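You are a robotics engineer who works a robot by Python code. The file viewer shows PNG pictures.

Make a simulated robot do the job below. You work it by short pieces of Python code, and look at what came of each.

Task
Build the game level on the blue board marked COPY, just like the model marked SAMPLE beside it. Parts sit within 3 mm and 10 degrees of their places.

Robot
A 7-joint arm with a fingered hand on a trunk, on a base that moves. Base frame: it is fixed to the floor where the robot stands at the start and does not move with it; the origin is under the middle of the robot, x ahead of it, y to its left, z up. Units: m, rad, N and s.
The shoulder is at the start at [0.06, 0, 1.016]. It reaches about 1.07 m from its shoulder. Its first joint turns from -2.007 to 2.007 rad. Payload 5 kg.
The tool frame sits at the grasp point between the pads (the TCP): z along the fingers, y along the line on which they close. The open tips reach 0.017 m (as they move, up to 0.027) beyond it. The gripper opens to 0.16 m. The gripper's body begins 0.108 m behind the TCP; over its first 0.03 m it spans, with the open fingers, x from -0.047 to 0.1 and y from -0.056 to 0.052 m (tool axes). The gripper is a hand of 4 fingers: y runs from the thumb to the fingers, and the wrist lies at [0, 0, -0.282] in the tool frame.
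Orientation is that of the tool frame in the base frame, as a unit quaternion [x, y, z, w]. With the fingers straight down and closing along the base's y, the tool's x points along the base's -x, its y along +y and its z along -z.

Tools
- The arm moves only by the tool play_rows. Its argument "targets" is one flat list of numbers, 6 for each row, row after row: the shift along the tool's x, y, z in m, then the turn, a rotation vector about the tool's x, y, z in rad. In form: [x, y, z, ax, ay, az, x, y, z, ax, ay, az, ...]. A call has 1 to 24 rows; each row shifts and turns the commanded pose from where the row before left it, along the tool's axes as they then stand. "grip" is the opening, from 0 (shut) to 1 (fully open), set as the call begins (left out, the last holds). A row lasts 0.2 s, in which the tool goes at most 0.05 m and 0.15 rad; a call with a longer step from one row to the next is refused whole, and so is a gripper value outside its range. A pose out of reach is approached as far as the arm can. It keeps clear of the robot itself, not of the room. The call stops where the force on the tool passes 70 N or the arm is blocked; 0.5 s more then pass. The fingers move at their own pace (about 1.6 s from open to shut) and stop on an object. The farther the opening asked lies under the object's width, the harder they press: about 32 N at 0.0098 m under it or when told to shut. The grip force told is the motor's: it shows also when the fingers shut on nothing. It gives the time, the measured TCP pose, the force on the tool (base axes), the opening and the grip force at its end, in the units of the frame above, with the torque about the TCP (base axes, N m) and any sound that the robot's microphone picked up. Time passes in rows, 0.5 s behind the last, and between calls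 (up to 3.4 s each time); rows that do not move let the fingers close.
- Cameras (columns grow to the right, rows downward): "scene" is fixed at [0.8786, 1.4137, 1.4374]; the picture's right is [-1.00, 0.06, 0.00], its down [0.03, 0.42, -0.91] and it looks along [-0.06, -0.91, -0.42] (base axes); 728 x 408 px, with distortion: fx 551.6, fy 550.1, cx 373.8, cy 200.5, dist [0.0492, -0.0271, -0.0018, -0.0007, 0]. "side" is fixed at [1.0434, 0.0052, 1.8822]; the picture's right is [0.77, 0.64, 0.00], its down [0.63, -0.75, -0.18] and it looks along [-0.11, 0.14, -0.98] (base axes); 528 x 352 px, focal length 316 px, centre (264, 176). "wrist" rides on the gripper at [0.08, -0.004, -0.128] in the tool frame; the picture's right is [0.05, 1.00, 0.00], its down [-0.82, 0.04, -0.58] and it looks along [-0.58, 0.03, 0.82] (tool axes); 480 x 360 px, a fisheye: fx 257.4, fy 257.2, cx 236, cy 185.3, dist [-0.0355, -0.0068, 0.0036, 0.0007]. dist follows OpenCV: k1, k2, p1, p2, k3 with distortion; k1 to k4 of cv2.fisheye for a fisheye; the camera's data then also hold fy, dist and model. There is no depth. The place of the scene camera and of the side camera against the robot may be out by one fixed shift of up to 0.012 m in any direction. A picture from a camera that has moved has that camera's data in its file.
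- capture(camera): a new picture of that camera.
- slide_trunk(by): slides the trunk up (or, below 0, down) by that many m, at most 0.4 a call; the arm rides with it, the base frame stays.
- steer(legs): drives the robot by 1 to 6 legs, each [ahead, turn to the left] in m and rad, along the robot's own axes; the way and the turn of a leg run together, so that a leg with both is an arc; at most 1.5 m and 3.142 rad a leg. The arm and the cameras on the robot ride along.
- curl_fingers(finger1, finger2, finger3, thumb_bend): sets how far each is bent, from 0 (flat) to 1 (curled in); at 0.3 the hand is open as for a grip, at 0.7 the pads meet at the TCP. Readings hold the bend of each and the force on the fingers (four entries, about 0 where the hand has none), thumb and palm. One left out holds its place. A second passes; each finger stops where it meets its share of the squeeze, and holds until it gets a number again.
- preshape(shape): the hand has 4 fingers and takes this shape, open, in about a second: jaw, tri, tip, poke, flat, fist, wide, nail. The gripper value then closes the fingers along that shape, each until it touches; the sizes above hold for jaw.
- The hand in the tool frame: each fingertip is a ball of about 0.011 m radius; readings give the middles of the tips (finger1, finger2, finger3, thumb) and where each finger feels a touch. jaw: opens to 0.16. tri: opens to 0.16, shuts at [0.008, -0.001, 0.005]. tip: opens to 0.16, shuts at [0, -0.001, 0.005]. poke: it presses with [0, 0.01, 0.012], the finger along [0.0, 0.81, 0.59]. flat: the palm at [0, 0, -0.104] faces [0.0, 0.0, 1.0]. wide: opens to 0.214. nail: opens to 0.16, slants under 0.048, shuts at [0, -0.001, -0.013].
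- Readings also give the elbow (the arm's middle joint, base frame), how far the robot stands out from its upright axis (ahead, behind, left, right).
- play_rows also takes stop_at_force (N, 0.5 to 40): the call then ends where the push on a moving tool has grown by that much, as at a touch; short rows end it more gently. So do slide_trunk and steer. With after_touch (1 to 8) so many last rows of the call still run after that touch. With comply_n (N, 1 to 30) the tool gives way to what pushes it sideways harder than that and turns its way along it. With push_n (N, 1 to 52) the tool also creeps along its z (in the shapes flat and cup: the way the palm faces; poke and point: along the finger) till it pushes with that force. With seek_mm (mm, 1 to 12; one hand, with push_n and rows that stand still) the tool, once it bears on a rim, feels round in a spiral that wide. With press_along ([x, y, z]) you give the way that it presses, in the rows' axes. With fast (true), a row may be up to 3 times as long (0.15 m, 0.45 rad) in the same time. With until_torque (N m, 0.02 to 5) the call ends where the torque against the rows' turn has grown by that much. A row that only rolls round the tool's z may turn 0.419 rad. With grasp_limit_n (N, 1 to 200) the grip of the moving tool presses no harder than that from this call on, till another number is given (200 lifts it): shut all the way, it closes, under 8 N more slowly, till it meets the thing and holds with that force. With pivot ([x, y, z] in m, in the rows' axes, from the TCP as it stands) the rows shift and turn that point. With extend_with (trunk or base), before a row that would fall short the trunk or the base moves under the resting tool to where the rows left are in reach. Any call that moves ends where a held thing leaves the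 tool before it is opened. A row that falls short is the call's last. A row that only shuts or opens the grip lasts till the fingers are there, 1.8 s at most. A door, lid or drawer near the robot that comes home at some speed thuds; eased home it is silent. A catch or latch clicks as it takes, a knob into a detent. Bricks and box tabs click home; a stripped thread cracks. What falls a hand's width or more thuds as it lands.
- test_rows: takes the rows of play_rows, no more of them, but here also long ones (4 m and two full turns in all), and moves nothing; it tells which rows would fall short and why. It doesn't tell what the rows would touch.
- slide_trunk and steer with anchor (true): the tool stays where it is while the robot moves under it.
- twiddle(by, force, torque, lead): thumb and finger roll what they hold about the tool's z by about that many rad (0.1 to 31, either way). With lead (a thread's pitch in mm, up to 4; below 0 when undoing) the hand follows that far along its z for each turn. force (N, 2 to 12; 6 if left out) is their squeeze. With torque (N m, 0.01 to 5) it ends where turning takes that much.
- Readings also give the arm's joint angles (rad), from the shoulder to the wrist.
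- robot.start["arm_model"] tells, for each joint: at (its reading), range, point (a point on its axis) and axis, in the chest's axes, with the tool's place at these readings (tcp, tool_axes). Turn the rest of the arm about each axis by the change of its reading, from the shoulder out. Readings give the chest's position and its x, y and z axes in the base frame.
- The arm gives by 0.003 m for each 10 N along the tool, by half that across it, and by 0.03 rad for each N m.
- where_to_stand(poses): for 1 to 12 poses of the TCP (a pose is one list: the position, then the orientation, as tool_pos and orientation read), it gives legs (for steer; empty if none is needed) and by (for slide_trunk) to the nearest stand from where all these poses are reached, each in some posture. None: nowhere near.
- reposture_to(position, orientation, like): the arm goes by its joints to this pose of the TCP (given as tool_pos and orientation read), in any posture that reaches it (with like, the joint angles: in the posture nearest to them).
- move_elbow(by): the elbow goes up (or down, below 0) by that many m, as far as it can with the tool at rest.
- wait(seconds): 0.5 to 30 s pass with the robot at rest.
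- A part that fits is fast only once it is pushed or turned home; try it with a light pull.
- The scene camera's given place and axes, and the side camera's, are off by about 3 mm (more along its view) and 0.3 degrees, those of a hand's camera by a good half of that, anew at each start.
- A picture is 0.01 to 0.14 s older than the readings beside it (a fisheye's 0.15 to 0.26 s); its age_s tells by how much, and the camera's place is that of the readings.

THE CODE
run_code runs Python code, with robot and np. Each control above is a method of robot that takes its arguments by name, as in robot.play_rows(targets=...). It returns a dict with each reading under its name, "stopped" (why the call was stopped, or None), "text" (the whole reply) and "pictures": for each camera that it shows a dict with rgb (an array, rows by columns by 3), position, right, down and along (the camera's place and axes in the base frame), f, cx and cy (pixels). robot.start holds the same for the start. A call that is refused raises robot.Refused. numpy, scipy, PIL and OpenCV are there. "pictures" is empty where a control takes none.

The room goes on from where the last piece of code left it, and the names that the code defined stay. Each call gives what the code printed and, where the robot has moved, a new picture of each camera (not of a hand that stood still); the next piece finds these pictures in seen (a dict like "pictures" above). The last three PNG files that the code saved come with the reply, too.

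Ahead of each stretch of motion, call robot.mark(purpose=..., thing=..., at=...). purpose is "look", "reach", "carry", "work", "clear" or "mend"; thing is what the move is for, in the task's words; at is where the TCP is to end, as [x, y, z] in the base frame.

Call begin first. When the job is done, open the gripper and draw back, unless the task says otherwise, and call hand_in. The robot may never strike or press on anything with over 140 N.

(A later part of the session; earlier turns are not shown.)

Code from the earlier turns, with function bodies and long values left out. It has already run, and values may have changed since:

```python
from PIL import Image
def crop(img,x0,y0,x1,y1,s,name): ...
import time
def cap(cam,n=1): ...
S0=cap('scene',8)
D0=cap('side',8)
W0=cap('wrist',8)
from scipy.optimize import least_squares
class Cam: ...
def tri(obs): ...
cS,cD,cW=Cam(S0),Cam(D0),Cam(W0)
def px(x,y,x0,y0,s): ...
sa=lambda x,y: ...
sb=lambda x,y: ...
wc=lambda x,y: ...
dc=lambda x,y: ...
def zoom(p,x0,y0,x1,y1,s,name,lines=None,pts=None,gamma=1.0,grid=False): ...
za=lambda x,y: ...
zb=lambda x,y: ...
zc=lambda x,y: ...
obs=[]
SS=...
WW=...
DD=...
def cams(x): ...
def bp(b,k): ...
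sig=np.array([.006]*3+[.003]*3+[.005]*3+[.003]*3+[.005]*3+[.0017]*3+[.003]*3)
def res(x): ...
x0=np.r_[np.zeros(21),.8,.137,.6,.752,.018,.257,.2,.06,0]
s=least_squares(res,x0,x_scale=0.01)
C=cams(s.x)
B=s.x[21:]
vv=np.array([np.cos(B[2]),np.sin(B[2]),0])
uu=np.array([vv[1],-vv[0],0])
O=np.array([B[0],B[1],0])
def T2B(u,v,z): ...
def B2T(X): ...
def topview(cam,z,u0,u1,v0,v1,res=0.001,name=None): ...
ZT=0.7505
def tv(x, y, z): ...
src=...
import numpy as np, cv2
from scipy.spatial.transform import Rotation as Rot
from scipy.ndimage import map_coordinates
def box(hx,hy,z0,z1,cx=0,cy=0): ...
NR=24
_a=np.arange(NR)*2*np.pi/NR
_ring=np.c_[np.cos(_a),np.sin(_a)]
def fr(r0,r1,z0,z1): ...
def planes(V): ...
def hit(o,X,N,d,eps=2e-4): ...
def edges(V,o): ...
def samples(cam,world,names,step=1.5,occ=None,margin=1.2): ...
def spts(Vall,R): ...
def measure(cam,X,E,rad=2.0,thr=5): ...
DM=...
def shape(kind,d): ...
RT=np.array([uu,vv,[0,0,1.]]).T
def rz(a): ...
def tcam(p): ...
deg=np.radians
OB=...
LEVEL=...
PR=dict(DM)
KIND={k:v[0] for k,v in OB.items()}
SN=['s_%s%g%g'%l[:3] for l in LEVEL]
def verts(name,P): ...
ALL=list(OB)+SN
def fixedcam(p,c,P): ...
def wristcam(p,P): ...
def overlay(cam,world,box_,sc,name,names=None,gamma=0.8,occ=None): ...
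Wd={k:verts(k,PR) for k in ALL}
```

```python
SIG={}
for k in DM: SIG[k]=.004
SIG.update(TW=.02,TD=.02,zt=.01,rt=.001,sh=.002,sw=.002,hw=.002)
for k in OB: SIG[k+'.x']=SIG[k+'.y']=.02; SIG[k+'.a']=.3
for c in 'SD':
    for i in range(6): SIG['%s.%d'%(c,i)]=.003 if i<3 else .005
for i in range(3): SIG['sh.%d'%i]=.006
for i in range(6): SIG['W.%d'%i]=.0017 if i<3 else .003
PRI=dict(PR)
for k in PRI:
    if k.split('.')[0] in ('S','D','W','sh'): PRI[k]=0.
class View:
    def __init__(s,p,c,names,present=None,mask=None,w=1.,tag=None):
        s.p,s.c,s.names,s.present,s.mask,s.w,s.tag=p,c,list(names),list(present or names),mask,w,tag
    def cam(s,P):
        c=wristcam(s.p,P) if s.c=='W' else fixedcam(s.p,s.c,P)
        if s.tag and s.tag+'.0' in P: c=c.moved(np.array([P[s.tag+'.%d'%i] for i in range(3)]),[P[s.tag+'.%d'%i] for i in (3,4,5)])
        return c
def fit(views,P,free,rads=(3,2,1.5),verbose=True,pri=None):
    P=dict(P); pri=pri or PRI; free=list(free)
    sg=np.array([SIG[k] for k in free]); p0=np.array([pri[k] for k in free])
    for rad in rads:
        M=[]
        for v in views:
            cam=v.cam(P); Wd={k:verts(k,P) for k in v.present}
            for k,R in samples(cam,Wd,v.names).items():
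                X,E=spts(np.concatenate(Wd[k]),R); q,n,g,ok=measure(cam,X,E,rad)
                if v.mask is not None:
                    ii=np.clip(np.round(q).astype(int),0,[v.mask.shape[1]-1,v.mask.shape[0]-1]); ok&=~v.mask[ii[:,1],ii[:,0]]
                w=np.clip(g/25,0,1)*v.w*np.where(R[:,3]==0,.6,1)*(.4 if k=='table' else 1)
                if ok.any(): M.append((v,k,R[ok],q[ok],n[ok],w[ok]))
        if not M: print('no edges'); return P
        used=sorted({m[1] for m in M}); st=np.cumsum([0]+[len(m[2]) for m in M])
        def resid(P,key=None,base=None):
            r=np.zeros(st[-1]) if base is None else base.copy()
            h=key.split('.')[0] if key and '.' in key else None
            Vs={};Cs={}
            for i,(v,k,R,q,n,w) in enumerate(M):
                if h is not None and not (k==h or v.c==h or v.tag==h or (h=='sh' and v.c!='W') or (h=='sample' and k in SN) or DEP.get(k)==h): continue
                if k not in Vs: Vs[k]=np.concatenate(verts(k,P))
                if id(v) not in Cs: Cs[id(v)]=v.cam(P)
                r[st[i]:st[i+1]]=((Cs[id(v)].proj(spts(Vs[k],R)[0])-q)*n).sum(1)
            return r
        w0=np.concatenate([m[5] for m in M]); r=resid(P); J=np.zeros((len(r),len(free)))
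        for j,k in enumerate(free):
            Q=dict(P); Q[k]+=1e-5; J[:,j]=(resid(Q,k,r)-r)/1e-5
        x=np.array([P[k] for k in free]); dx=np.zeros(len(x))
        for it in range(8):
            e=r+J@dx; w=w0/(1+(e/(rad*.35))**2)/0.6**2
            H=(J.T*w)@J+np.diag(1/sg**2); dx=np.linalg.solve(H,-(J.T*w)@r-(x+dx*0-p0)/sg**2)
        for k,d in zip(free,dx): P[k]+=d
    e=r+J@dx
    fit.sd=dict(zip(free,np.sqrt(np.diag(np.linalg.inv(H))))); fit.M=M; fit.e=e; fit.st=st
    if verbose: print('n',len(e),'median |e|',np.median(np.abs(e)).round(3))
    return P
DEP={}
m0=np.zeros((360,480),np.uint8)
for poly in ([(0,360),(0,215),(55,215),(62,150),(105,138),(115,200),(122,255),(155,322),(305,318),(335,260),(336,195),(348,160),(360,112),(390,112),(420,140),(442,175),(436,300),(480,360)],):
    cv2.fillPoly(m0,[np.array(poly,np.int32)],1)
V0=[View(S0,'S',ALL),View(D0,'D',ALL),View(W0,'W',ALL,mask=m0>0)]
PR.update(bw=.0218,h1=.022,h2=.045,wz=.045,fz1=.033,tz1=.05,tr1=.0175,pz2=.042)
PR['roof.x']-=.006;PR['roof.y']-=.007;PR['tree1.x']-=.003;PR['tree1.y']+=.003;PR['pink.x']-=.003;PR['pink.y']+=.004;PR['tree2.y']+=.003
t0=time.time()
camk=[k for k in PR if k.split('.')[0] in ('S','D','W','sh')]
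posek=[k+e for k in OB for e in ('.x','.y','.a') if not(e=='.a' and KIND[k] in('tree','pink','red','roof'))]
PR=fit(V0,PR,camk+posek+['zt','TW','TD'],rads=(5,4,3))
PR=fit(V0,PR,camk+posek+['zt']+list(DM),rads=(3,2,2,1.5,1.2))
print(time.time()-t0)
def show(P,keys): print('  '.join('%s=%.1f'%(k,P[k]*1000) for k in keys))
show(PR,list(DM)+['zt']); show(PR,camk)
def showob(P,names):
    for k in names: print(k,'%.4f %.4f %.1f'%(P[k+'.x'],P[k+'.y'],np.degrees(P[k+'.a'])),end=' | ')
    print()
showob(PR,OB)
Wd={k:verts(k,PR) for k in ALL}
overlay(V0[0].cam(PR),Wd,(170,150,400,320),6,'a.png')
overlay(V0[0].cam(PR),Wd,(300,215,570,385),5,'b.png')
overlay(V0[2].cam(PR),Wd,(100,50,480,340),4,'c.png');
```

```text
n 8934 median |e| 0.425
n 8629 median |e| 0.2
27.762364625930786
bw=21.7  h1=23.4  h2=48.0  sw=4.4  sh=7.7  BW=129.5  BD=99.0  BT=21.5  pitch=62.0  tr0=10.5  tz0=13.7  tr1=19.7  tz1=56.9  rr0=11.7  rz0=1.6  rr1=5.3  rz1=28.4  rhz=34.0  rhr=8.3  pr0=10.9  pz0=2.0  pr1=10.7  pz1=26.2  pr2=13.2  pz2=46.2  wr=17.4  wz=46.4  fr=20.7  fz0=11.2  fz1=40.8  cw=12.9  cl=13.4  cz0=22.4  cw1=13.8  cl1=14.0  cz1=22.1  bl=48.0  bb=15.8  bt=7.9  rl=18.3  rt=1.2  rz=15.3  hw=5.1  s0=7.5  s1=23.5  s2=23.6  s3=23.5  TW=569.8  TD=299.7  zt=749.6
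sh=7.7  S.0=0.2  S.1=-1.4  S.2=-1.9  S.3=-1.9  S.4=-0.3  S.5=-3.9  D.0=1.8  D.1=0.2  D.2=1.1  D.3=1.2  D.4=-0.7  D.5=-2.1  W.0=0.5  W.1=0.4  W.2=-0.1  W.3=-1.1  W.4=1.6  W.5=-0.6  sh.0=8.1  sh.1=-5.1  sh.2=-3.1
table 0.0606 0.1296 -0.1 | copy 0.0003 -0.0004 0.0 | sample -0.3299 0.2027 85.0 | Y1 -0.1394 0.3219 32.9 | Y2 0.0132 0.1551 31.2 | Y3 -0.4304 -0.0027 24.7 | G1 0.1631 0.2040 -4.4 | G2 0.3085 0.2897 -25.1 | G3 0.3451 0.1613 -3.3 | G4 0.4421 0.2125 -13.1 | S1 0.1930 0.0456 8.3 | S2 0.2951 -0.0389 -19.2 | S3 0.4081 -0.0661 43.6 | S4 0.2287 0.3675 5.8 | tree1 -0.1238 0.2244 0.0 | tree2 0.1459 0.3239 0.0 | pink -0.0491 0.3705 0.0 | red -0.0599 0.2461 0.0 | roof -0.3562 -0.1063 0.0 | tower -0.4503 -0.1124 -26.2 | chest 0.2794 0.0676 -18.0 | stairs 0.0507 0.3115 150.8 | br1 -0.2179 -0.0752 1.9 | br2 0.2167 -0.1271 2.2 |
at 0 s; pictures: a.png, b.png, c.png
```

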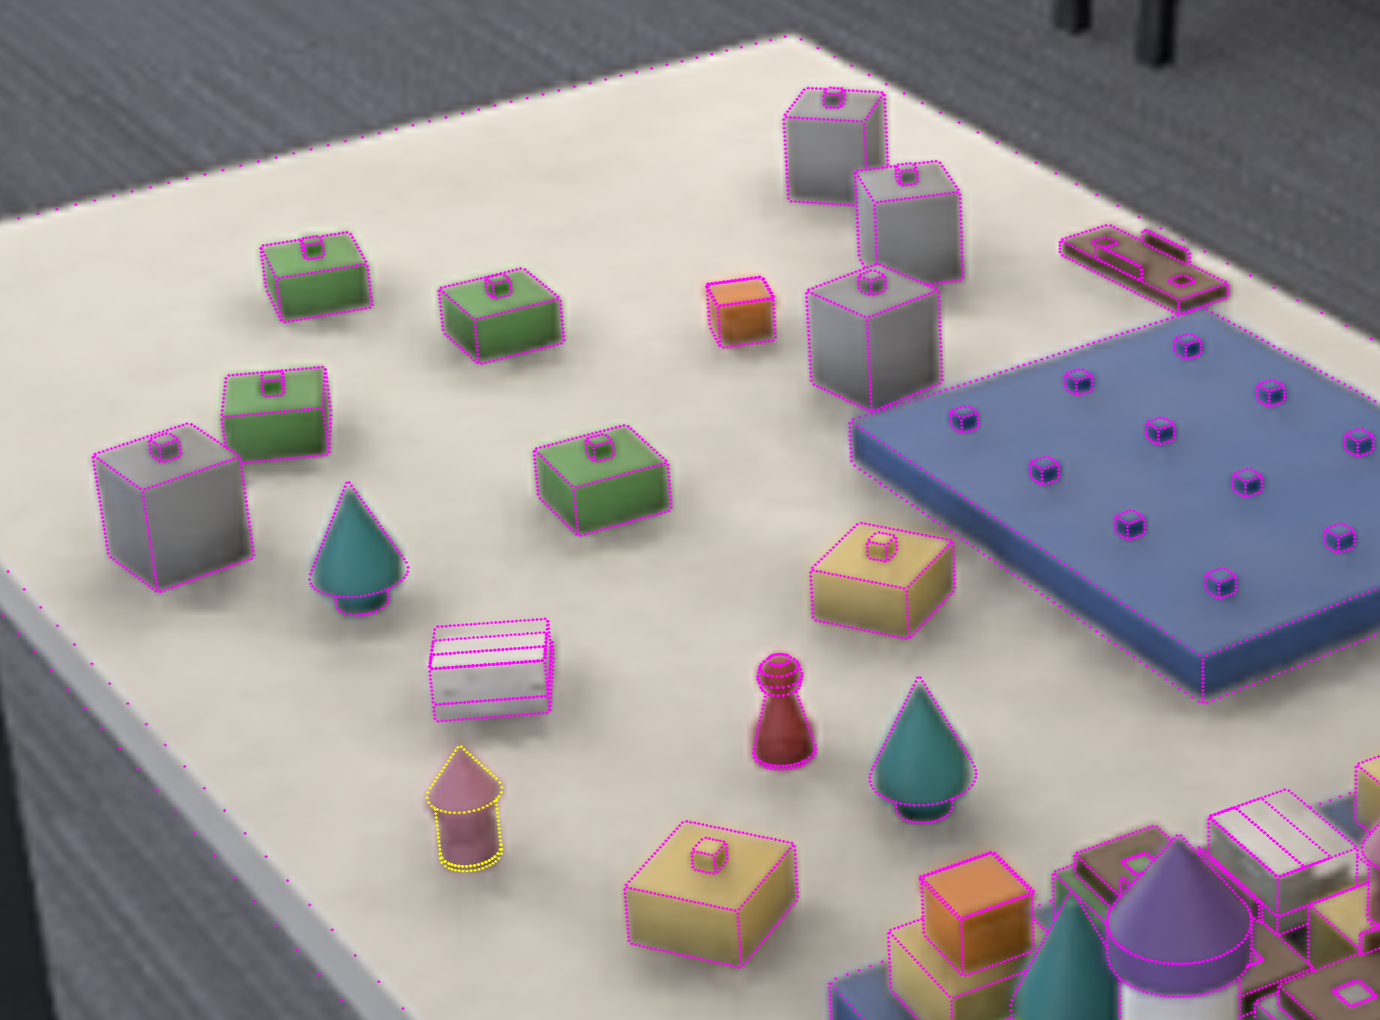

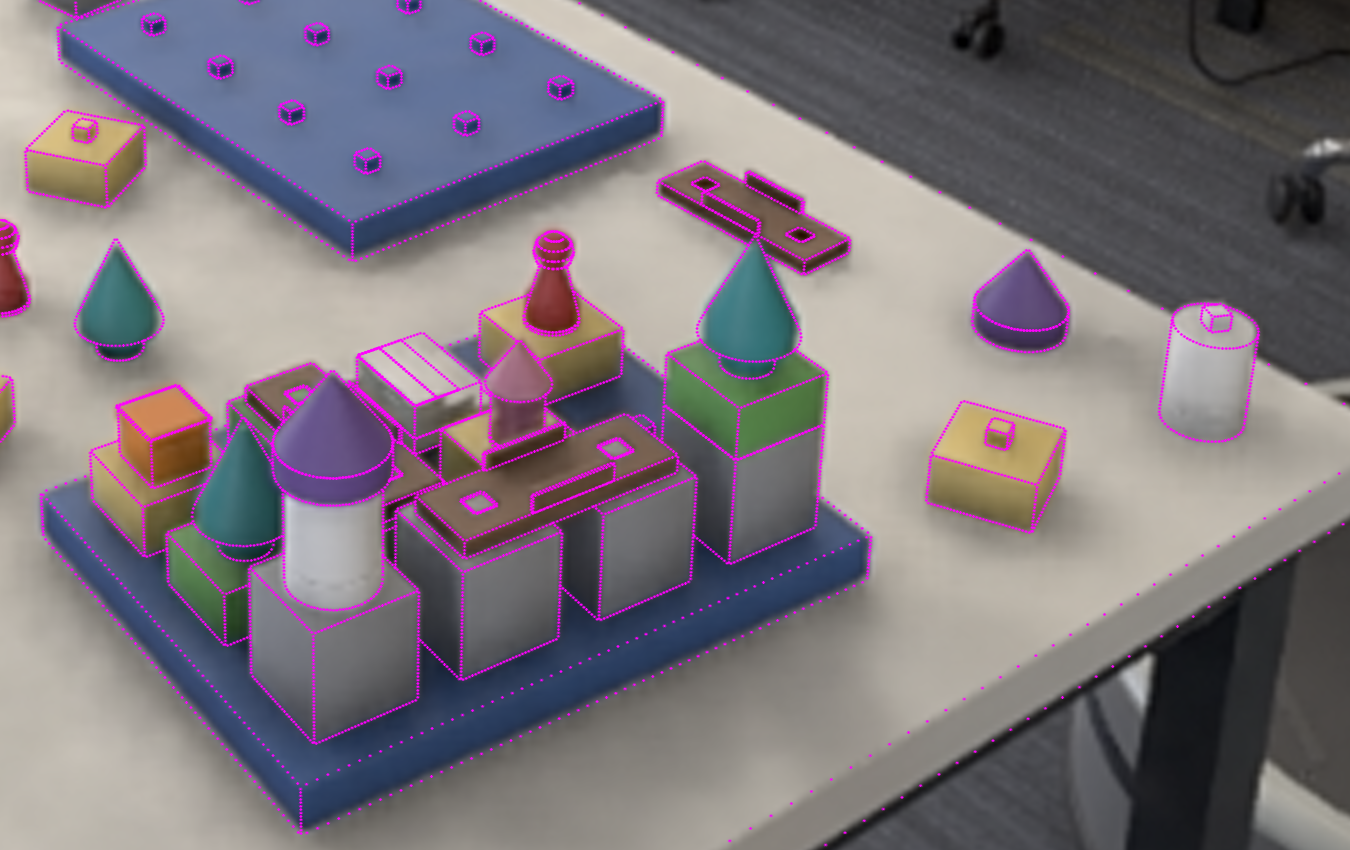

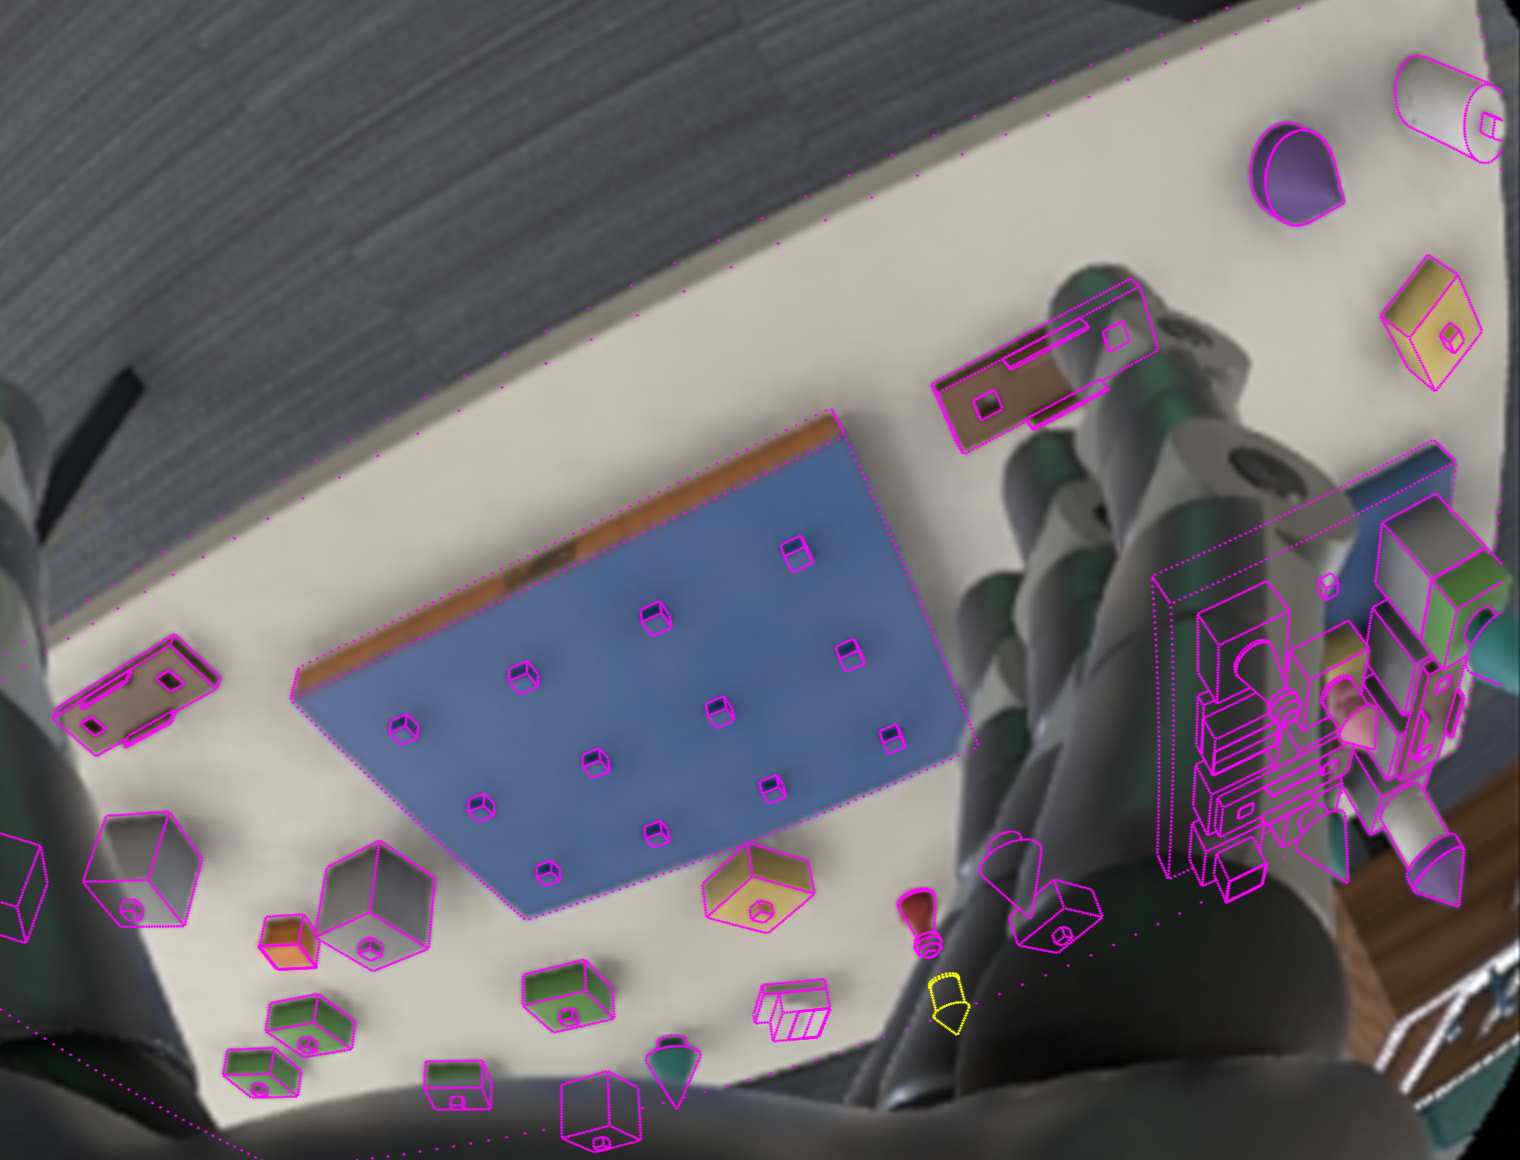

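```python
PR.update(s0=.009,s1=.0137,s2=.0183,s3=.0234,cz0=.016,cz1=.022,rz0=.009,rr0=.0112,pz0=.009,rt=.003,sh=.007)
AM=robot.start['arm_model']; q0=np.array(AM['at']); PT=np.array(AM['point']); AX=np.array(AM['axis']); AX/=np.linalg.norm(AX,axis=1,keepdims=True)
def fk(q):
    R=np.eye(3); t=np.zeros(3); pts=[]; axs=[]
    for i in range(7):
        pts.append(R@PT[i]+t); axs.append(R@AX[i])
        Ri=Rot.from_rotvec(AX[i]*(q[i]-q0[i])).as_matrix(); t=t+R@(PT[i]-Ri@PT[i]); R=R@Ri
    return R@np.array(AM['tcp'])+t, R@np.array(AM['tool_axes']).T, np.array(pts), np.array(axs)
for e in (0.035,0.3,0.6,0.9,2.2,2.56):
    q=q0.copy(); q[3]=e; print(e,np.linalg.norm(fk(q)[2][5]-PT[1]).round(4))
def Rt(phi): # tool rotation in table frame; phi=0: tool x=-v (camera toward robot), y=-u
    return rz(phi)@np.array([[0,-1,0],[-1,0,0],[0,0,-1.]])
def pose_b(p,phi): return list(O+RT@np.array(p))+list(Rot.from_matrix(RT@Rt(phi)).as_quat())
ps=[pose_b([PR[k+'.x'],PR[k+'.y'],.765],0) for k in ('S4','G4','pink','Y1','tower','br2','Y3')]+[pose_b([u,-.062,.78],a) for u,a in ((-.093,1.57),(.093,1.57),(.093,0))]+[pose_b([-.093,.062,.93],0)]
r=robot.where_to_stand(poses=ps); print(r['text'])
zoom(S0,430,0,728,408,3,'a.png',gamma=0.6)
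zoom(D0,0,0,220,200,5,'b.png',gamma=0.6);
```

```text
0.035 0.7813
0.3 0.7831
0.6 0.7686
0.9 0.7368
2.2 0.4244
2.56 0.2995
legs: [[0.0, -0.124], [0.6047, 0.0], [0.0, 0.124]]
by: 0.3
at 0 s; pictures: scene, wrist, side, a.png, b.png
```

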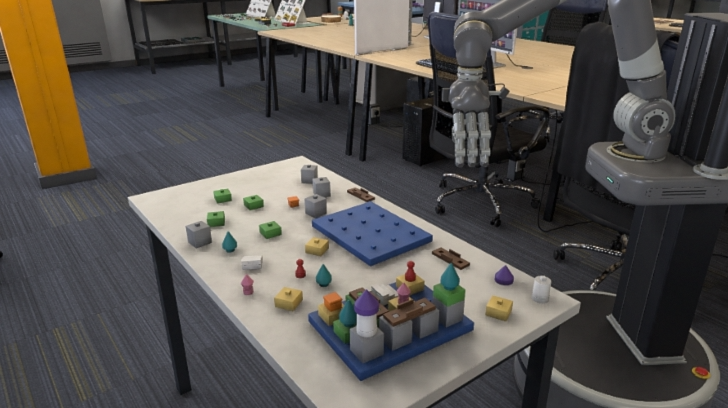

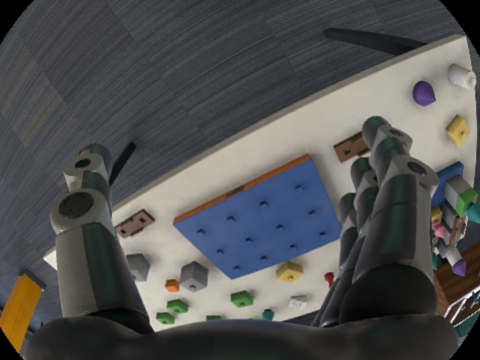

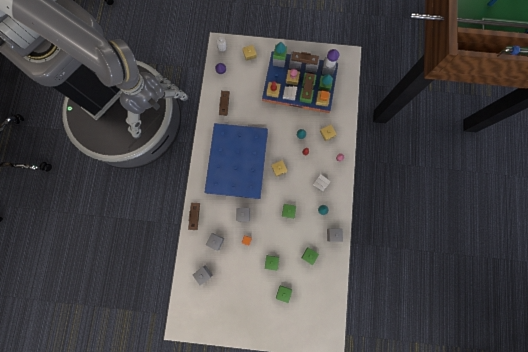

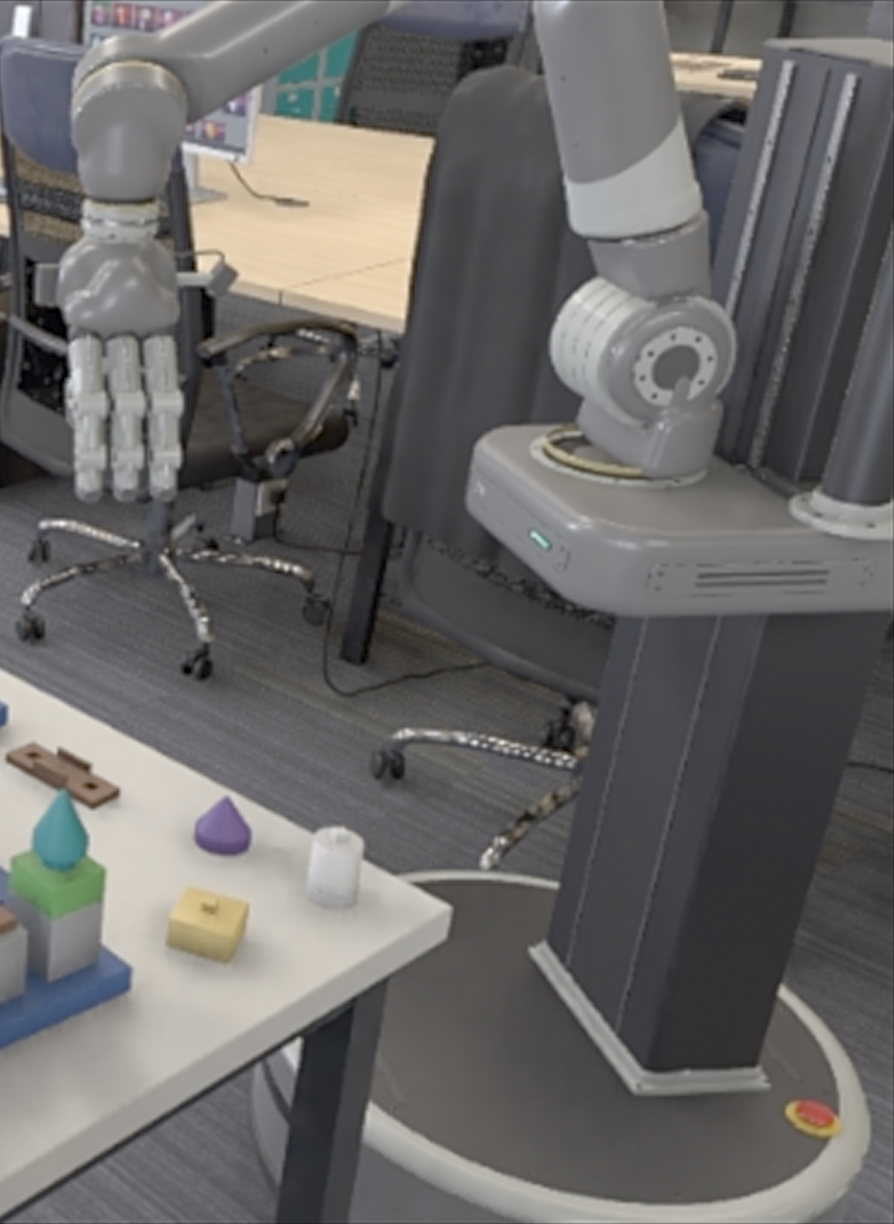

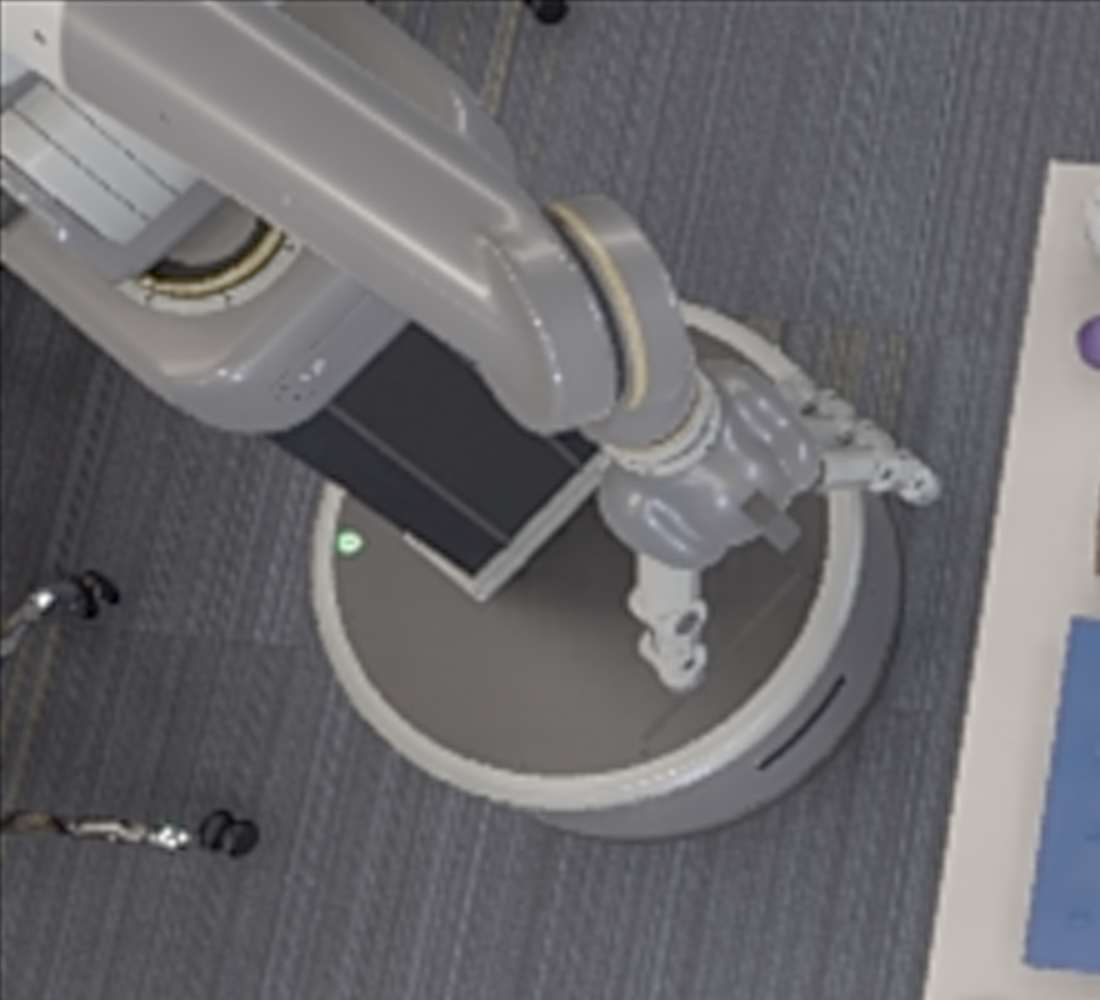

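```python
cd=V0[1].cam(PR); cs_=V0[0].cam(PR)
print('chair wheels',cd.onz([47,167],.03),cd.onz([19,119],.03),cd.onz([109,2],.03))
print('scene wheels',cs_.onz([555,256],.03),cs_.onz([594,286],.03),cs_.onz([497,222],.03),cs_.onz([440,210],.03))
print('legs',cs_.onz([184,388],0), cs_.onz([548,335],.70))
st0=np.array([-.3397,-.7391]); h0=np.radians(33.91)
def drive(legs,n=20):
    p=st0.copy(); h=h0; out=[]
    for a,t in legs:
        for i in range(n):
            h-=t/n/2; p=p+a/n*np.array([np.sin(h),np.cos(h)]); h-=t/n/2; out.append([*p,h])
    return np.array(out)
hf=np.radians(15); goal=np.array([.085,-.387])-.06*np.array([np.sin(hf),np.cos(hf)])
def f(x):
    o=drive([[x[0],x[1]],[x[2],x[3]]])[-1]; return [o[0]-goal[0],o[1]-goal[1],o[2]-hf,(x[0]/abs(x[1])-x[2]/abs(x[3]))*.1]
sol=least_squares(f,[.25,-.8,.3,1.1]); legs=sol.x.reshape(2,2); print(legs,sol.fun)
pth=drive(legs); print(pth[::4])
im=topview(C['D'],0.03,-1.0,1.0,-1.3,0.5,res=0.002)
for q in pth[::4].tolist()+[pth[-1]]: cv2.circle(im,(int((q[0]+1)/.002),int((.5-q[1])/.002)),int(.345/.002),(255,255,0),1)
Image.fromarray(im).save('a.png')
```

```text
chair wheels [-0.0016 -1.2032  0.03  ] [-0.2793 -1.4419  0.03  ] [-1.1362 -1.0467  0.03  ]
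scene wheels [ 0.3255 -1.4057  0.03  ] [ 0.0557 -1.318   0.03  ] [ 0.7512 -1.4673  0.03  ] [ 1.0589 -1.3231  0.03  ]
legs [ 0.5965  0.3763 -0.    ] [-0.502  -0.0805  0.7   ]
[[ 0.2248 -0.8996]
 [ 0.3073  1.2296]] [ 0. -0. -0.  0.]
[[-0.3332 -0.7299  0.6368]
 [-0.3034 -0.6964  0.8167]
 [-0.268  -0.6687  0.9967]
 [-0.2283 -0.6478  1.1766]
 [-0.1855 -0.6343  1.3565]
 [-0.1368 -0.6277  1.4299]
 [-0.0777 -0.6117  1.184 ]
 [-0.0241 -0.5818  0.9381]
 [ 0.0205 -0.5398  0.6922]
 [ 0.0535 -0.4881  0.4462]]
at 0 s; pictures: a.png
```

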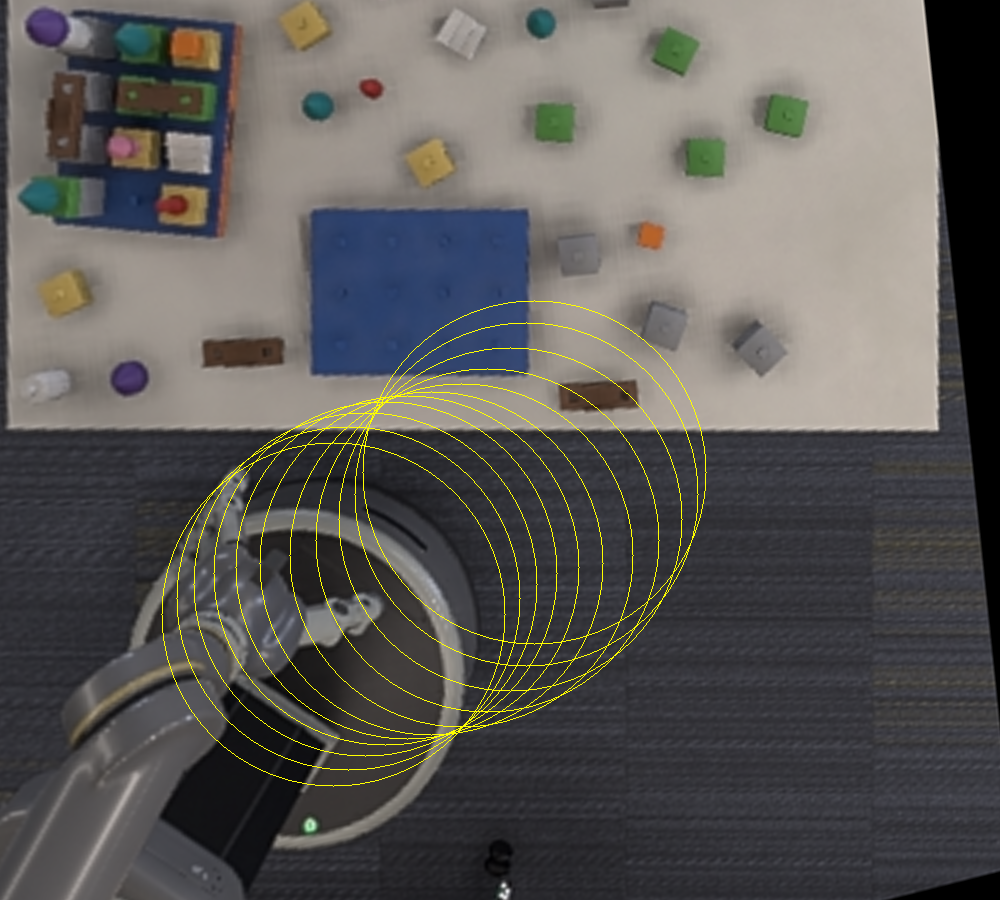

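```python
def toB(p): return [float(x) for x in O+RT@np.array(p,float)]
robot.mark(purpose='reach',thing='first block of the game level',at=toB([.154,.115,.96]))
r=robot.steer(legs=[[float(a),float(b)] for a,b in legs]); print(r['text'])
r=robot.preshape(shape='tip'); print(r['text'])
```

```text
t: 5.8
tool_pos: [0.9832, 0.0464, 0.9618]
orientation: [-0.148, 0.989, 0.0, 0.0]
contact_force: [-0.2, -0.6, 0.1]
wrist_torque: [0.03, -0.03, -0.01]
grip_width: 0.1601
gripper_force: 0.0
shape: jaw
bend: [0.3, 0.3, 0.3, 0.3]
finger forces: [0.0, 0.1, 0.1, 0.0, 0.0, 0.0]
fingertips: [[0.03, 0.0902, 0.0064], [-0.0003, 0.0902, 0.0061], [-0.0294, 0.0901, 0.0051], [0.0009, -0.0923, 0.0045]]
joint angles: [0.026, 0.248, 0.192, 1.785, -0.421, 1.312, -1.756]
elbow: [0.6528, -0.1195, 1.3785]
trunk travel left (down, up): [-0.625, 0.365]
robot x, y, heading: [0.4737, -0.1785, 0.296]
stands out: [0.61, 0.302, 0.345, 0.345]
chest position: [0.4699, -0.1814, 1.0156]
chest axes: [[0.9567, 0.291, 0.0001], [-0.291, 0.9567, -0.0001], [-0.0002, 0.0, 1.0]]
t: 6.7
tool_pos: [0.9833, 0.0465, 0.9617]
orientation: [-0.148, 0.989, 0.0, 0.0]
contact_force: [-0.1, -1.0, 0.4]
wrist_torque: [0.0, 0.04, 0.02]
grip_width: 0.1601
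gripper_force: 0.1
shape: tip
bend: [0.02, 0.3, 0.02, 0.25]
finger forces: [0.1, 0.1, 0.0, 0.1, 0.0, 0.1]
fingertips: [[0.0311, 0.1228, -0.014], [-0.0003, 0.0902, 0.0061], [-0.0301, 0.1227, -0.0139], [0.0009, -0.0935, 0.004]]
joint angles: [0.026, 0.248, 0.192, 1.785, -0.419, 1.311, -1.756]
elbow: [0.6528, -0.1195, 1.3785]
trunk travel left (down, up): [-0.625, 0.365]
robot x, y, heading: [0.4737, -0.1785, 0.296]
stands out: [0.61, 0.302, 0.345, 0.345]
chest position: [0.4701, -0.1813, 1.0156]
chest axes: [[0.9567, 0.291, -0.0001], [-0.291, 0.9567, -0.0001], [0.0, 0.0001, 1.0]]
at 7 s; pictures: scene, wrist, side
```

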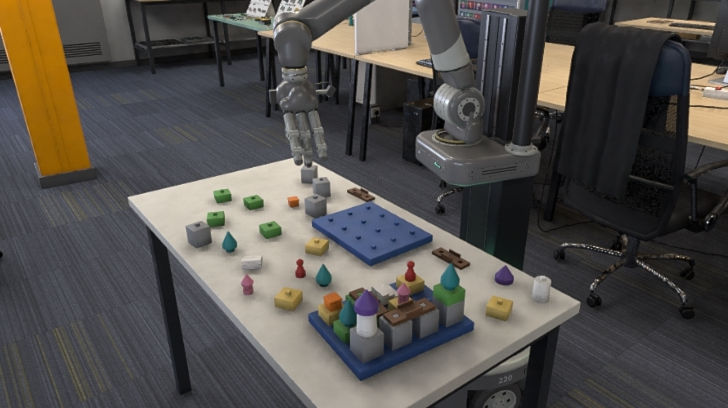

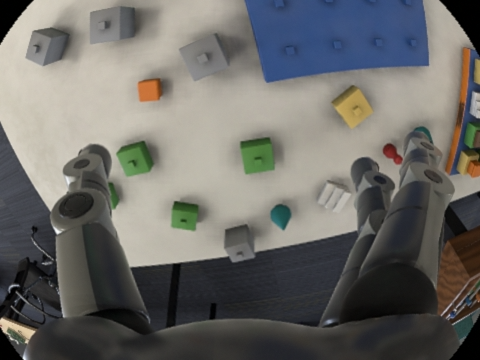

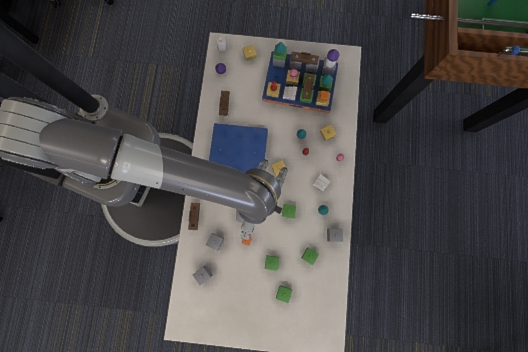

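```python
def pose(r):
    return RT.T@(np.array(r['tool_pos'])-O), RT.T@Rot.from_quat(r['orientation']).as_matrix()
def phi_of(R): 
    M=R@Rt(0).T; return np.arctan2(M[1,0]-M[0,1],M[0,0]+M[1,1])
LAST=r
W1=cap('wrist',4)
p,R=pose(r); print(p,np.degrees(phi_of(R)))
c=tcam(W1); print('cam in tool',R.T@(c.pos-p), R.T@c.R)
p_,R_=pose(robot.start); c=tcam(W0); print('cam in tool',R_.T@(c.pos-p_), R_.T@c.R)
ch=np.array(r['chest position']); CA=np.array(r['chest axes']).T
print('shoulder',B2T(ch+CA@[.06,0,0]))
Wd={k:verts(k,PR) for k in ALL}
overlay(wristcam(W1,PR),Wd,(0,0,480,300),3,'a.png');
print(r['tool_pos'],r['orientation'])
```

```text
[0.1704 0.1028 0.9617] -16.893725653678203
cam in tool [ 0.0805 -0.0037 -0.1277] [[ 0.0501 -0.815  -0.5774]
 [ 0.9987  0.0409  0.0289]
 [ 0.     -0.5781  0.816 ]]
cam in tool [ 0.0813 -0.0051 -0.1297] [[ 0.0508 -0.8155 -0.5765]
 [ 0.9987  0.0424  0.028 ]
 [ 0.0016 -0.5772  0.8166]]
shoulder [ 0.0906 -0.3928  1.0156]
[0.9833, 0.0465, 0.9617] [-0.148, 0.989, 0.0, 0.0]
at 7 s; pictures: a.png
```

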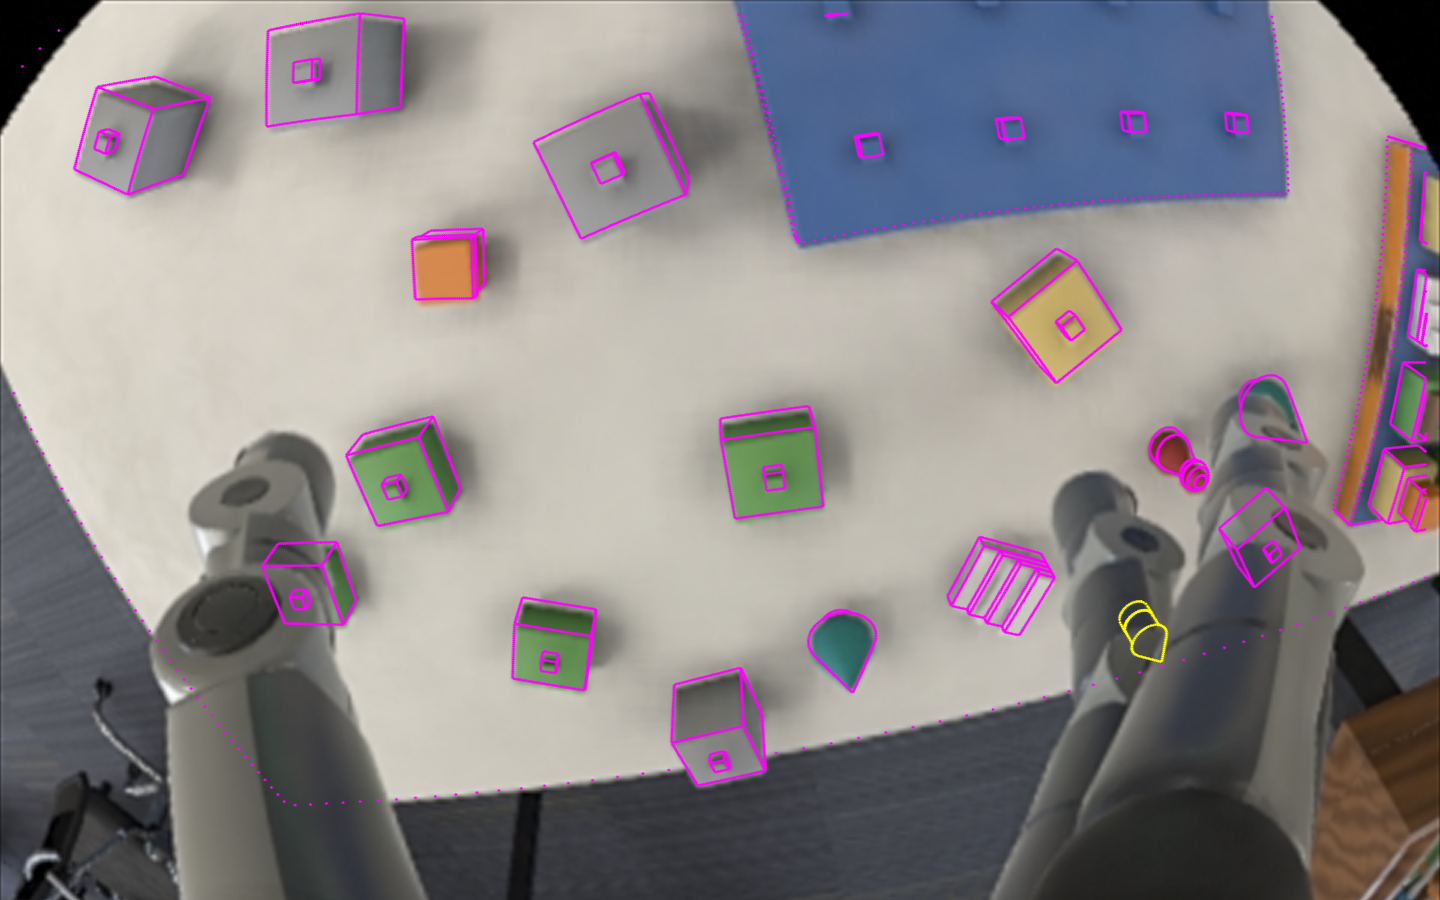

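```python
def addtag(tag,sp=.0007,sr=.0012):
    for i in range(6):
        k='%s.%d'%(tag,i); PR[k]=0.; PRI[k]=0.; SIG[k]=sp if i<3 else sr
    return ['%s.%d'%(tag,i) for i in range(6)]
def polymask(polys):
    m=np.zeros((360,480),np.uint8)
    for q in polys: cv2.fillPoly(m,[np.array(q,np.int32)],1)
    Y,X=np.mgrid[:360,:480]; m[np.hypot(X-238,Y-183)>268]=1
    return m>0
m1=polymask([[(50,360),(46,210),(60,160),(80,140),(110,140),(116,200),(126,255),(155,316),(320,316),(352,225),(346,160),(365,152),(388,165),(398,165),(402,128),(425,125),(446,150),(460,190),(438,300),(480,360)]])
tk=addtag('w0')+addtag('w1'); V0[2].tag='w0'
VW=[V0[0],V0[1],V0[2],View(W1,'W',ALL,mask=m1,tag='w1')]
for k in ('s0','s1','s2','s3','cz0','rz0','pz0','rt'): PRI[k]=PR[k]; SIG[k]=.0007
PR=fit(VW,PR,camk+posek+tk+['zt']+list(DM),rads=(2.5,1.5,1.2))
show(PR,list(DM)+['zt']); show(PR,camk+tk); showob(PR,OB)
def rel(p0,R0,p1,R1):
    return [float(x) for x in np.r_[R0.T@(p1-p0),Rot.from_matrix(R0.T@R1).as_rotvec()]]
p,R=pose(LAST)
for nm,q,ph in [(k,[PR[k+'.x'],PR[k+'.y'],z],0) for k,z in (('S4',.785),('S4',.84),('pink',.765),('pink',.83),('Y1',.765),('br2',.76),('tower',.78))]+[('c20',[.031,-.062,.785],0),('c30',[.093,-.062,.785],0),('c30',[.093,-.062,.785],3.14),('c30',[.093,-.062,.785],1.57),('c30',[.093,-.062,.785],-1.57)]:
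    t=robot.test_rows(targets=rel(p,R,np.array(q),Rt(ph))); print(nm,q[2],ph,t['text'][:300].replace('\n',' '))
zoom(W1,300,160,380,230,12,'a.png');zoom(W1,120,40,240,130,10,'b.png');zoom(W1,420,30,480,200,7,'c.png');
```

```text
n 10442 median |e| 0.212
bw=21.7  h1=23.4  h2=48.0  sw=4.5  sh=7.7  BW=130.0  BD=99.3  BT=21.4  pitch=62.1  tr0=10.6  tz0=13.9  tr1=19.7  tz1=56.3  rr0=12.1  rz0=7.6  rr1=4.1  rz1=28.0  rhz=33.9  rhr=8.4  pr0=11.0  pz0=8.9  pr1=11.0  pz1=26.4  pr2=13.2  pz2=45.7  wr=17.4  wz=46.5  fr=20.8  fz0=11.2  fz1=40.8  cw=12.4  cl=12.3  cz0=16.3  cw1=13.5  cl1=14.6  cz1=22.0  bl=48.2  bb=15.8  bt=7.9  rl=18.3  rt=1.3  rz=15.3  hw=5.1  s0=8.3  s1=14.9  s2=22.3  s3=23.3  TW=571.3  TD=300.3  zt=748.6
sh=7.7  S.0=-1.2  S.1=-1.0  S.2=-2.7  S.3=-1.8  S.4=-0.7  S.5=-3.1  D.0=2.8  D.1=0.2  D.2=2.2  D.3=1.3  D.4=-1.7  D.5=-1.5  W.0=1.2  W.1=0.2  W.2=-0.2  W.3=-0.2  W.4=0.6  W.5=-1.0  sh.0=6.3  sh.1=-3.5  sh.2=-2.2  w0.0=0.2  w0.1=0.6  w0.2=-0.0  w0.3=0.6  w0.4=0.3  w0.5=0.8  w1.0=-0.2  w1.1=-0.5  w1.2=0.1  w1.3=-0.5  w1.4=-0.5  w1.5=-0.6
table 0.0607 0.1311 -0.0 | copy 0.0002 0.0010 -0.0 | sample -0.3311 0.2041 85.0 | Y1 -0.1403 0.3237 32.9 | Y2 0.0129 0.1568 30.7 | Y3 -0.4317 -0.0017 24.7 | G1 0.1629 0.2058 -3.4 | G2 0.3090 0.2922 -25.0 | G3 0.3457 0.1633 -2.0 | G4 0.4427 0.2145 -12.8 | S1 0.1929 0.0470 7.9 | S2 0.2949 -0.0374 -18.4 | S3 0.4091 -0.0650 44.0 | S4 0.2290 0.3696 5.5 | tree1 -0.1245 0.2259 0.0 | tree2 0.1463 0.3255 0.0 | pink -0.0493 0.3723 0.0 | red -0.0603 0.2476 0.0 | roof -0.3572 -0.1055 0.0 | tower -0.4515 -0.1116 -17.0 | chest 0.2796 0.0684 -14.0 | stairs 0.0510 0.3133 150.3 | br1 -0.2187 -0.0742 1.9 | br2 0.2171 -0.1260 2.3 | 
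S4 0.785 0 every row is in reach fingertips at the last pose, as now bent (base frame): [[1.144, 0.232, 0.798], [1.187, 0.222, 0.778], [1.194, 0.266, 0.798], [1.289, 0.07, 0.781]]
S4 0.84 0 every row is in reach fingertips at the last pose, as now bent (base frame): [[1.144, 0.232, 0.853], [1.187, 0.222, 0.833], [1.194, 0.266, 0.853], [1.289, 0.07, 0.836]]
pink 0.765 0 every row is in reach fingertips at the last pose, as now bent (base frame): [[0.991, 0.465, 0.778], [1.035, 0.455, 0.758], [1.041, 0.499, 0.778], [1.136, 0.302, 0.76]]
pink 0.83 0 every row is in reach fingertips at the last pose, as now bent (base frame): [[0.991, 0.465, 0.843], [1.035, 0.455, 0.823], [1.041, 0.499, 0.843], [1.136, 0.302, 0.825]]
Y1 0.765 0 every row is in reach fingertips at the last pose, as now bent (base frame): [[0.9, 0.514, 0.778], [0.944, 0.503, 0.758], [0.95, 0.547, 0.778], [1.045, 0.351, 0.76]]
br2 0.76 0 every row is in reach fingertips at the last pose, as now bent (base frame): [[0.725, -0.033, 0.774], [0.769, -0.044, 0.754], [0.775, 0.0, 0.774], [0.87, -0.196, 0.756]]
tower 0.78 0 every row is in reach fingertips at the last pose, as now bent (base frame): [[0.365, 0.53, 0.793], [0.409, 0.52, 0.773], [0.415, 0.564, 0.793], [0.511, 0.368, 0.775]]
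c20 0.785 0 every row is in reach fingertips at the last pose, as now bent (base frame): [[0.675, 0.157, 0.799], [0.718, 0.146, 0.779], [0.725, 0.19, 0.798], [0.82, -0.006, 0.781]]
c30 0.785 0 every row is in reach fingertips at the last pose, as now bent (base frame): [[0.71, 0.105, 0.799], [0.753, 0.095, 0.779], [0.759, 0.139, 0.799], [0.855, -0.057, 0.781]]
c30 0.785 3.14 every row is in reach fingertips at the last pose, as now bent (base frame): [[0.896, -0.066, 0.799], [0.853, -0.055, 0.779], [0.846, -0.099, 0.799], [0.751, 0.097, 0.781]]
c30 0.785 1.57 every row is in reach fingertips at the last pose, as now bent (base frame): [[0.717, -0.073, 0.799], [0.728, -0.03, 0.779], [0.684, -0.024, 0.799], [0.88, 0.072, 0.781]]
c30 0.785 -1.57 every row is in reach fingertips at the last pose, as now bent (base frame): [[0.888, 0.113, 0.799], [0.878, 0.07, 0.779], [0.922, 0.063, 0.799], [0.726, -0.032, 0.781]]
at 7 s; pictures: scene, wrist, side, a.png, b.png, c.png
```

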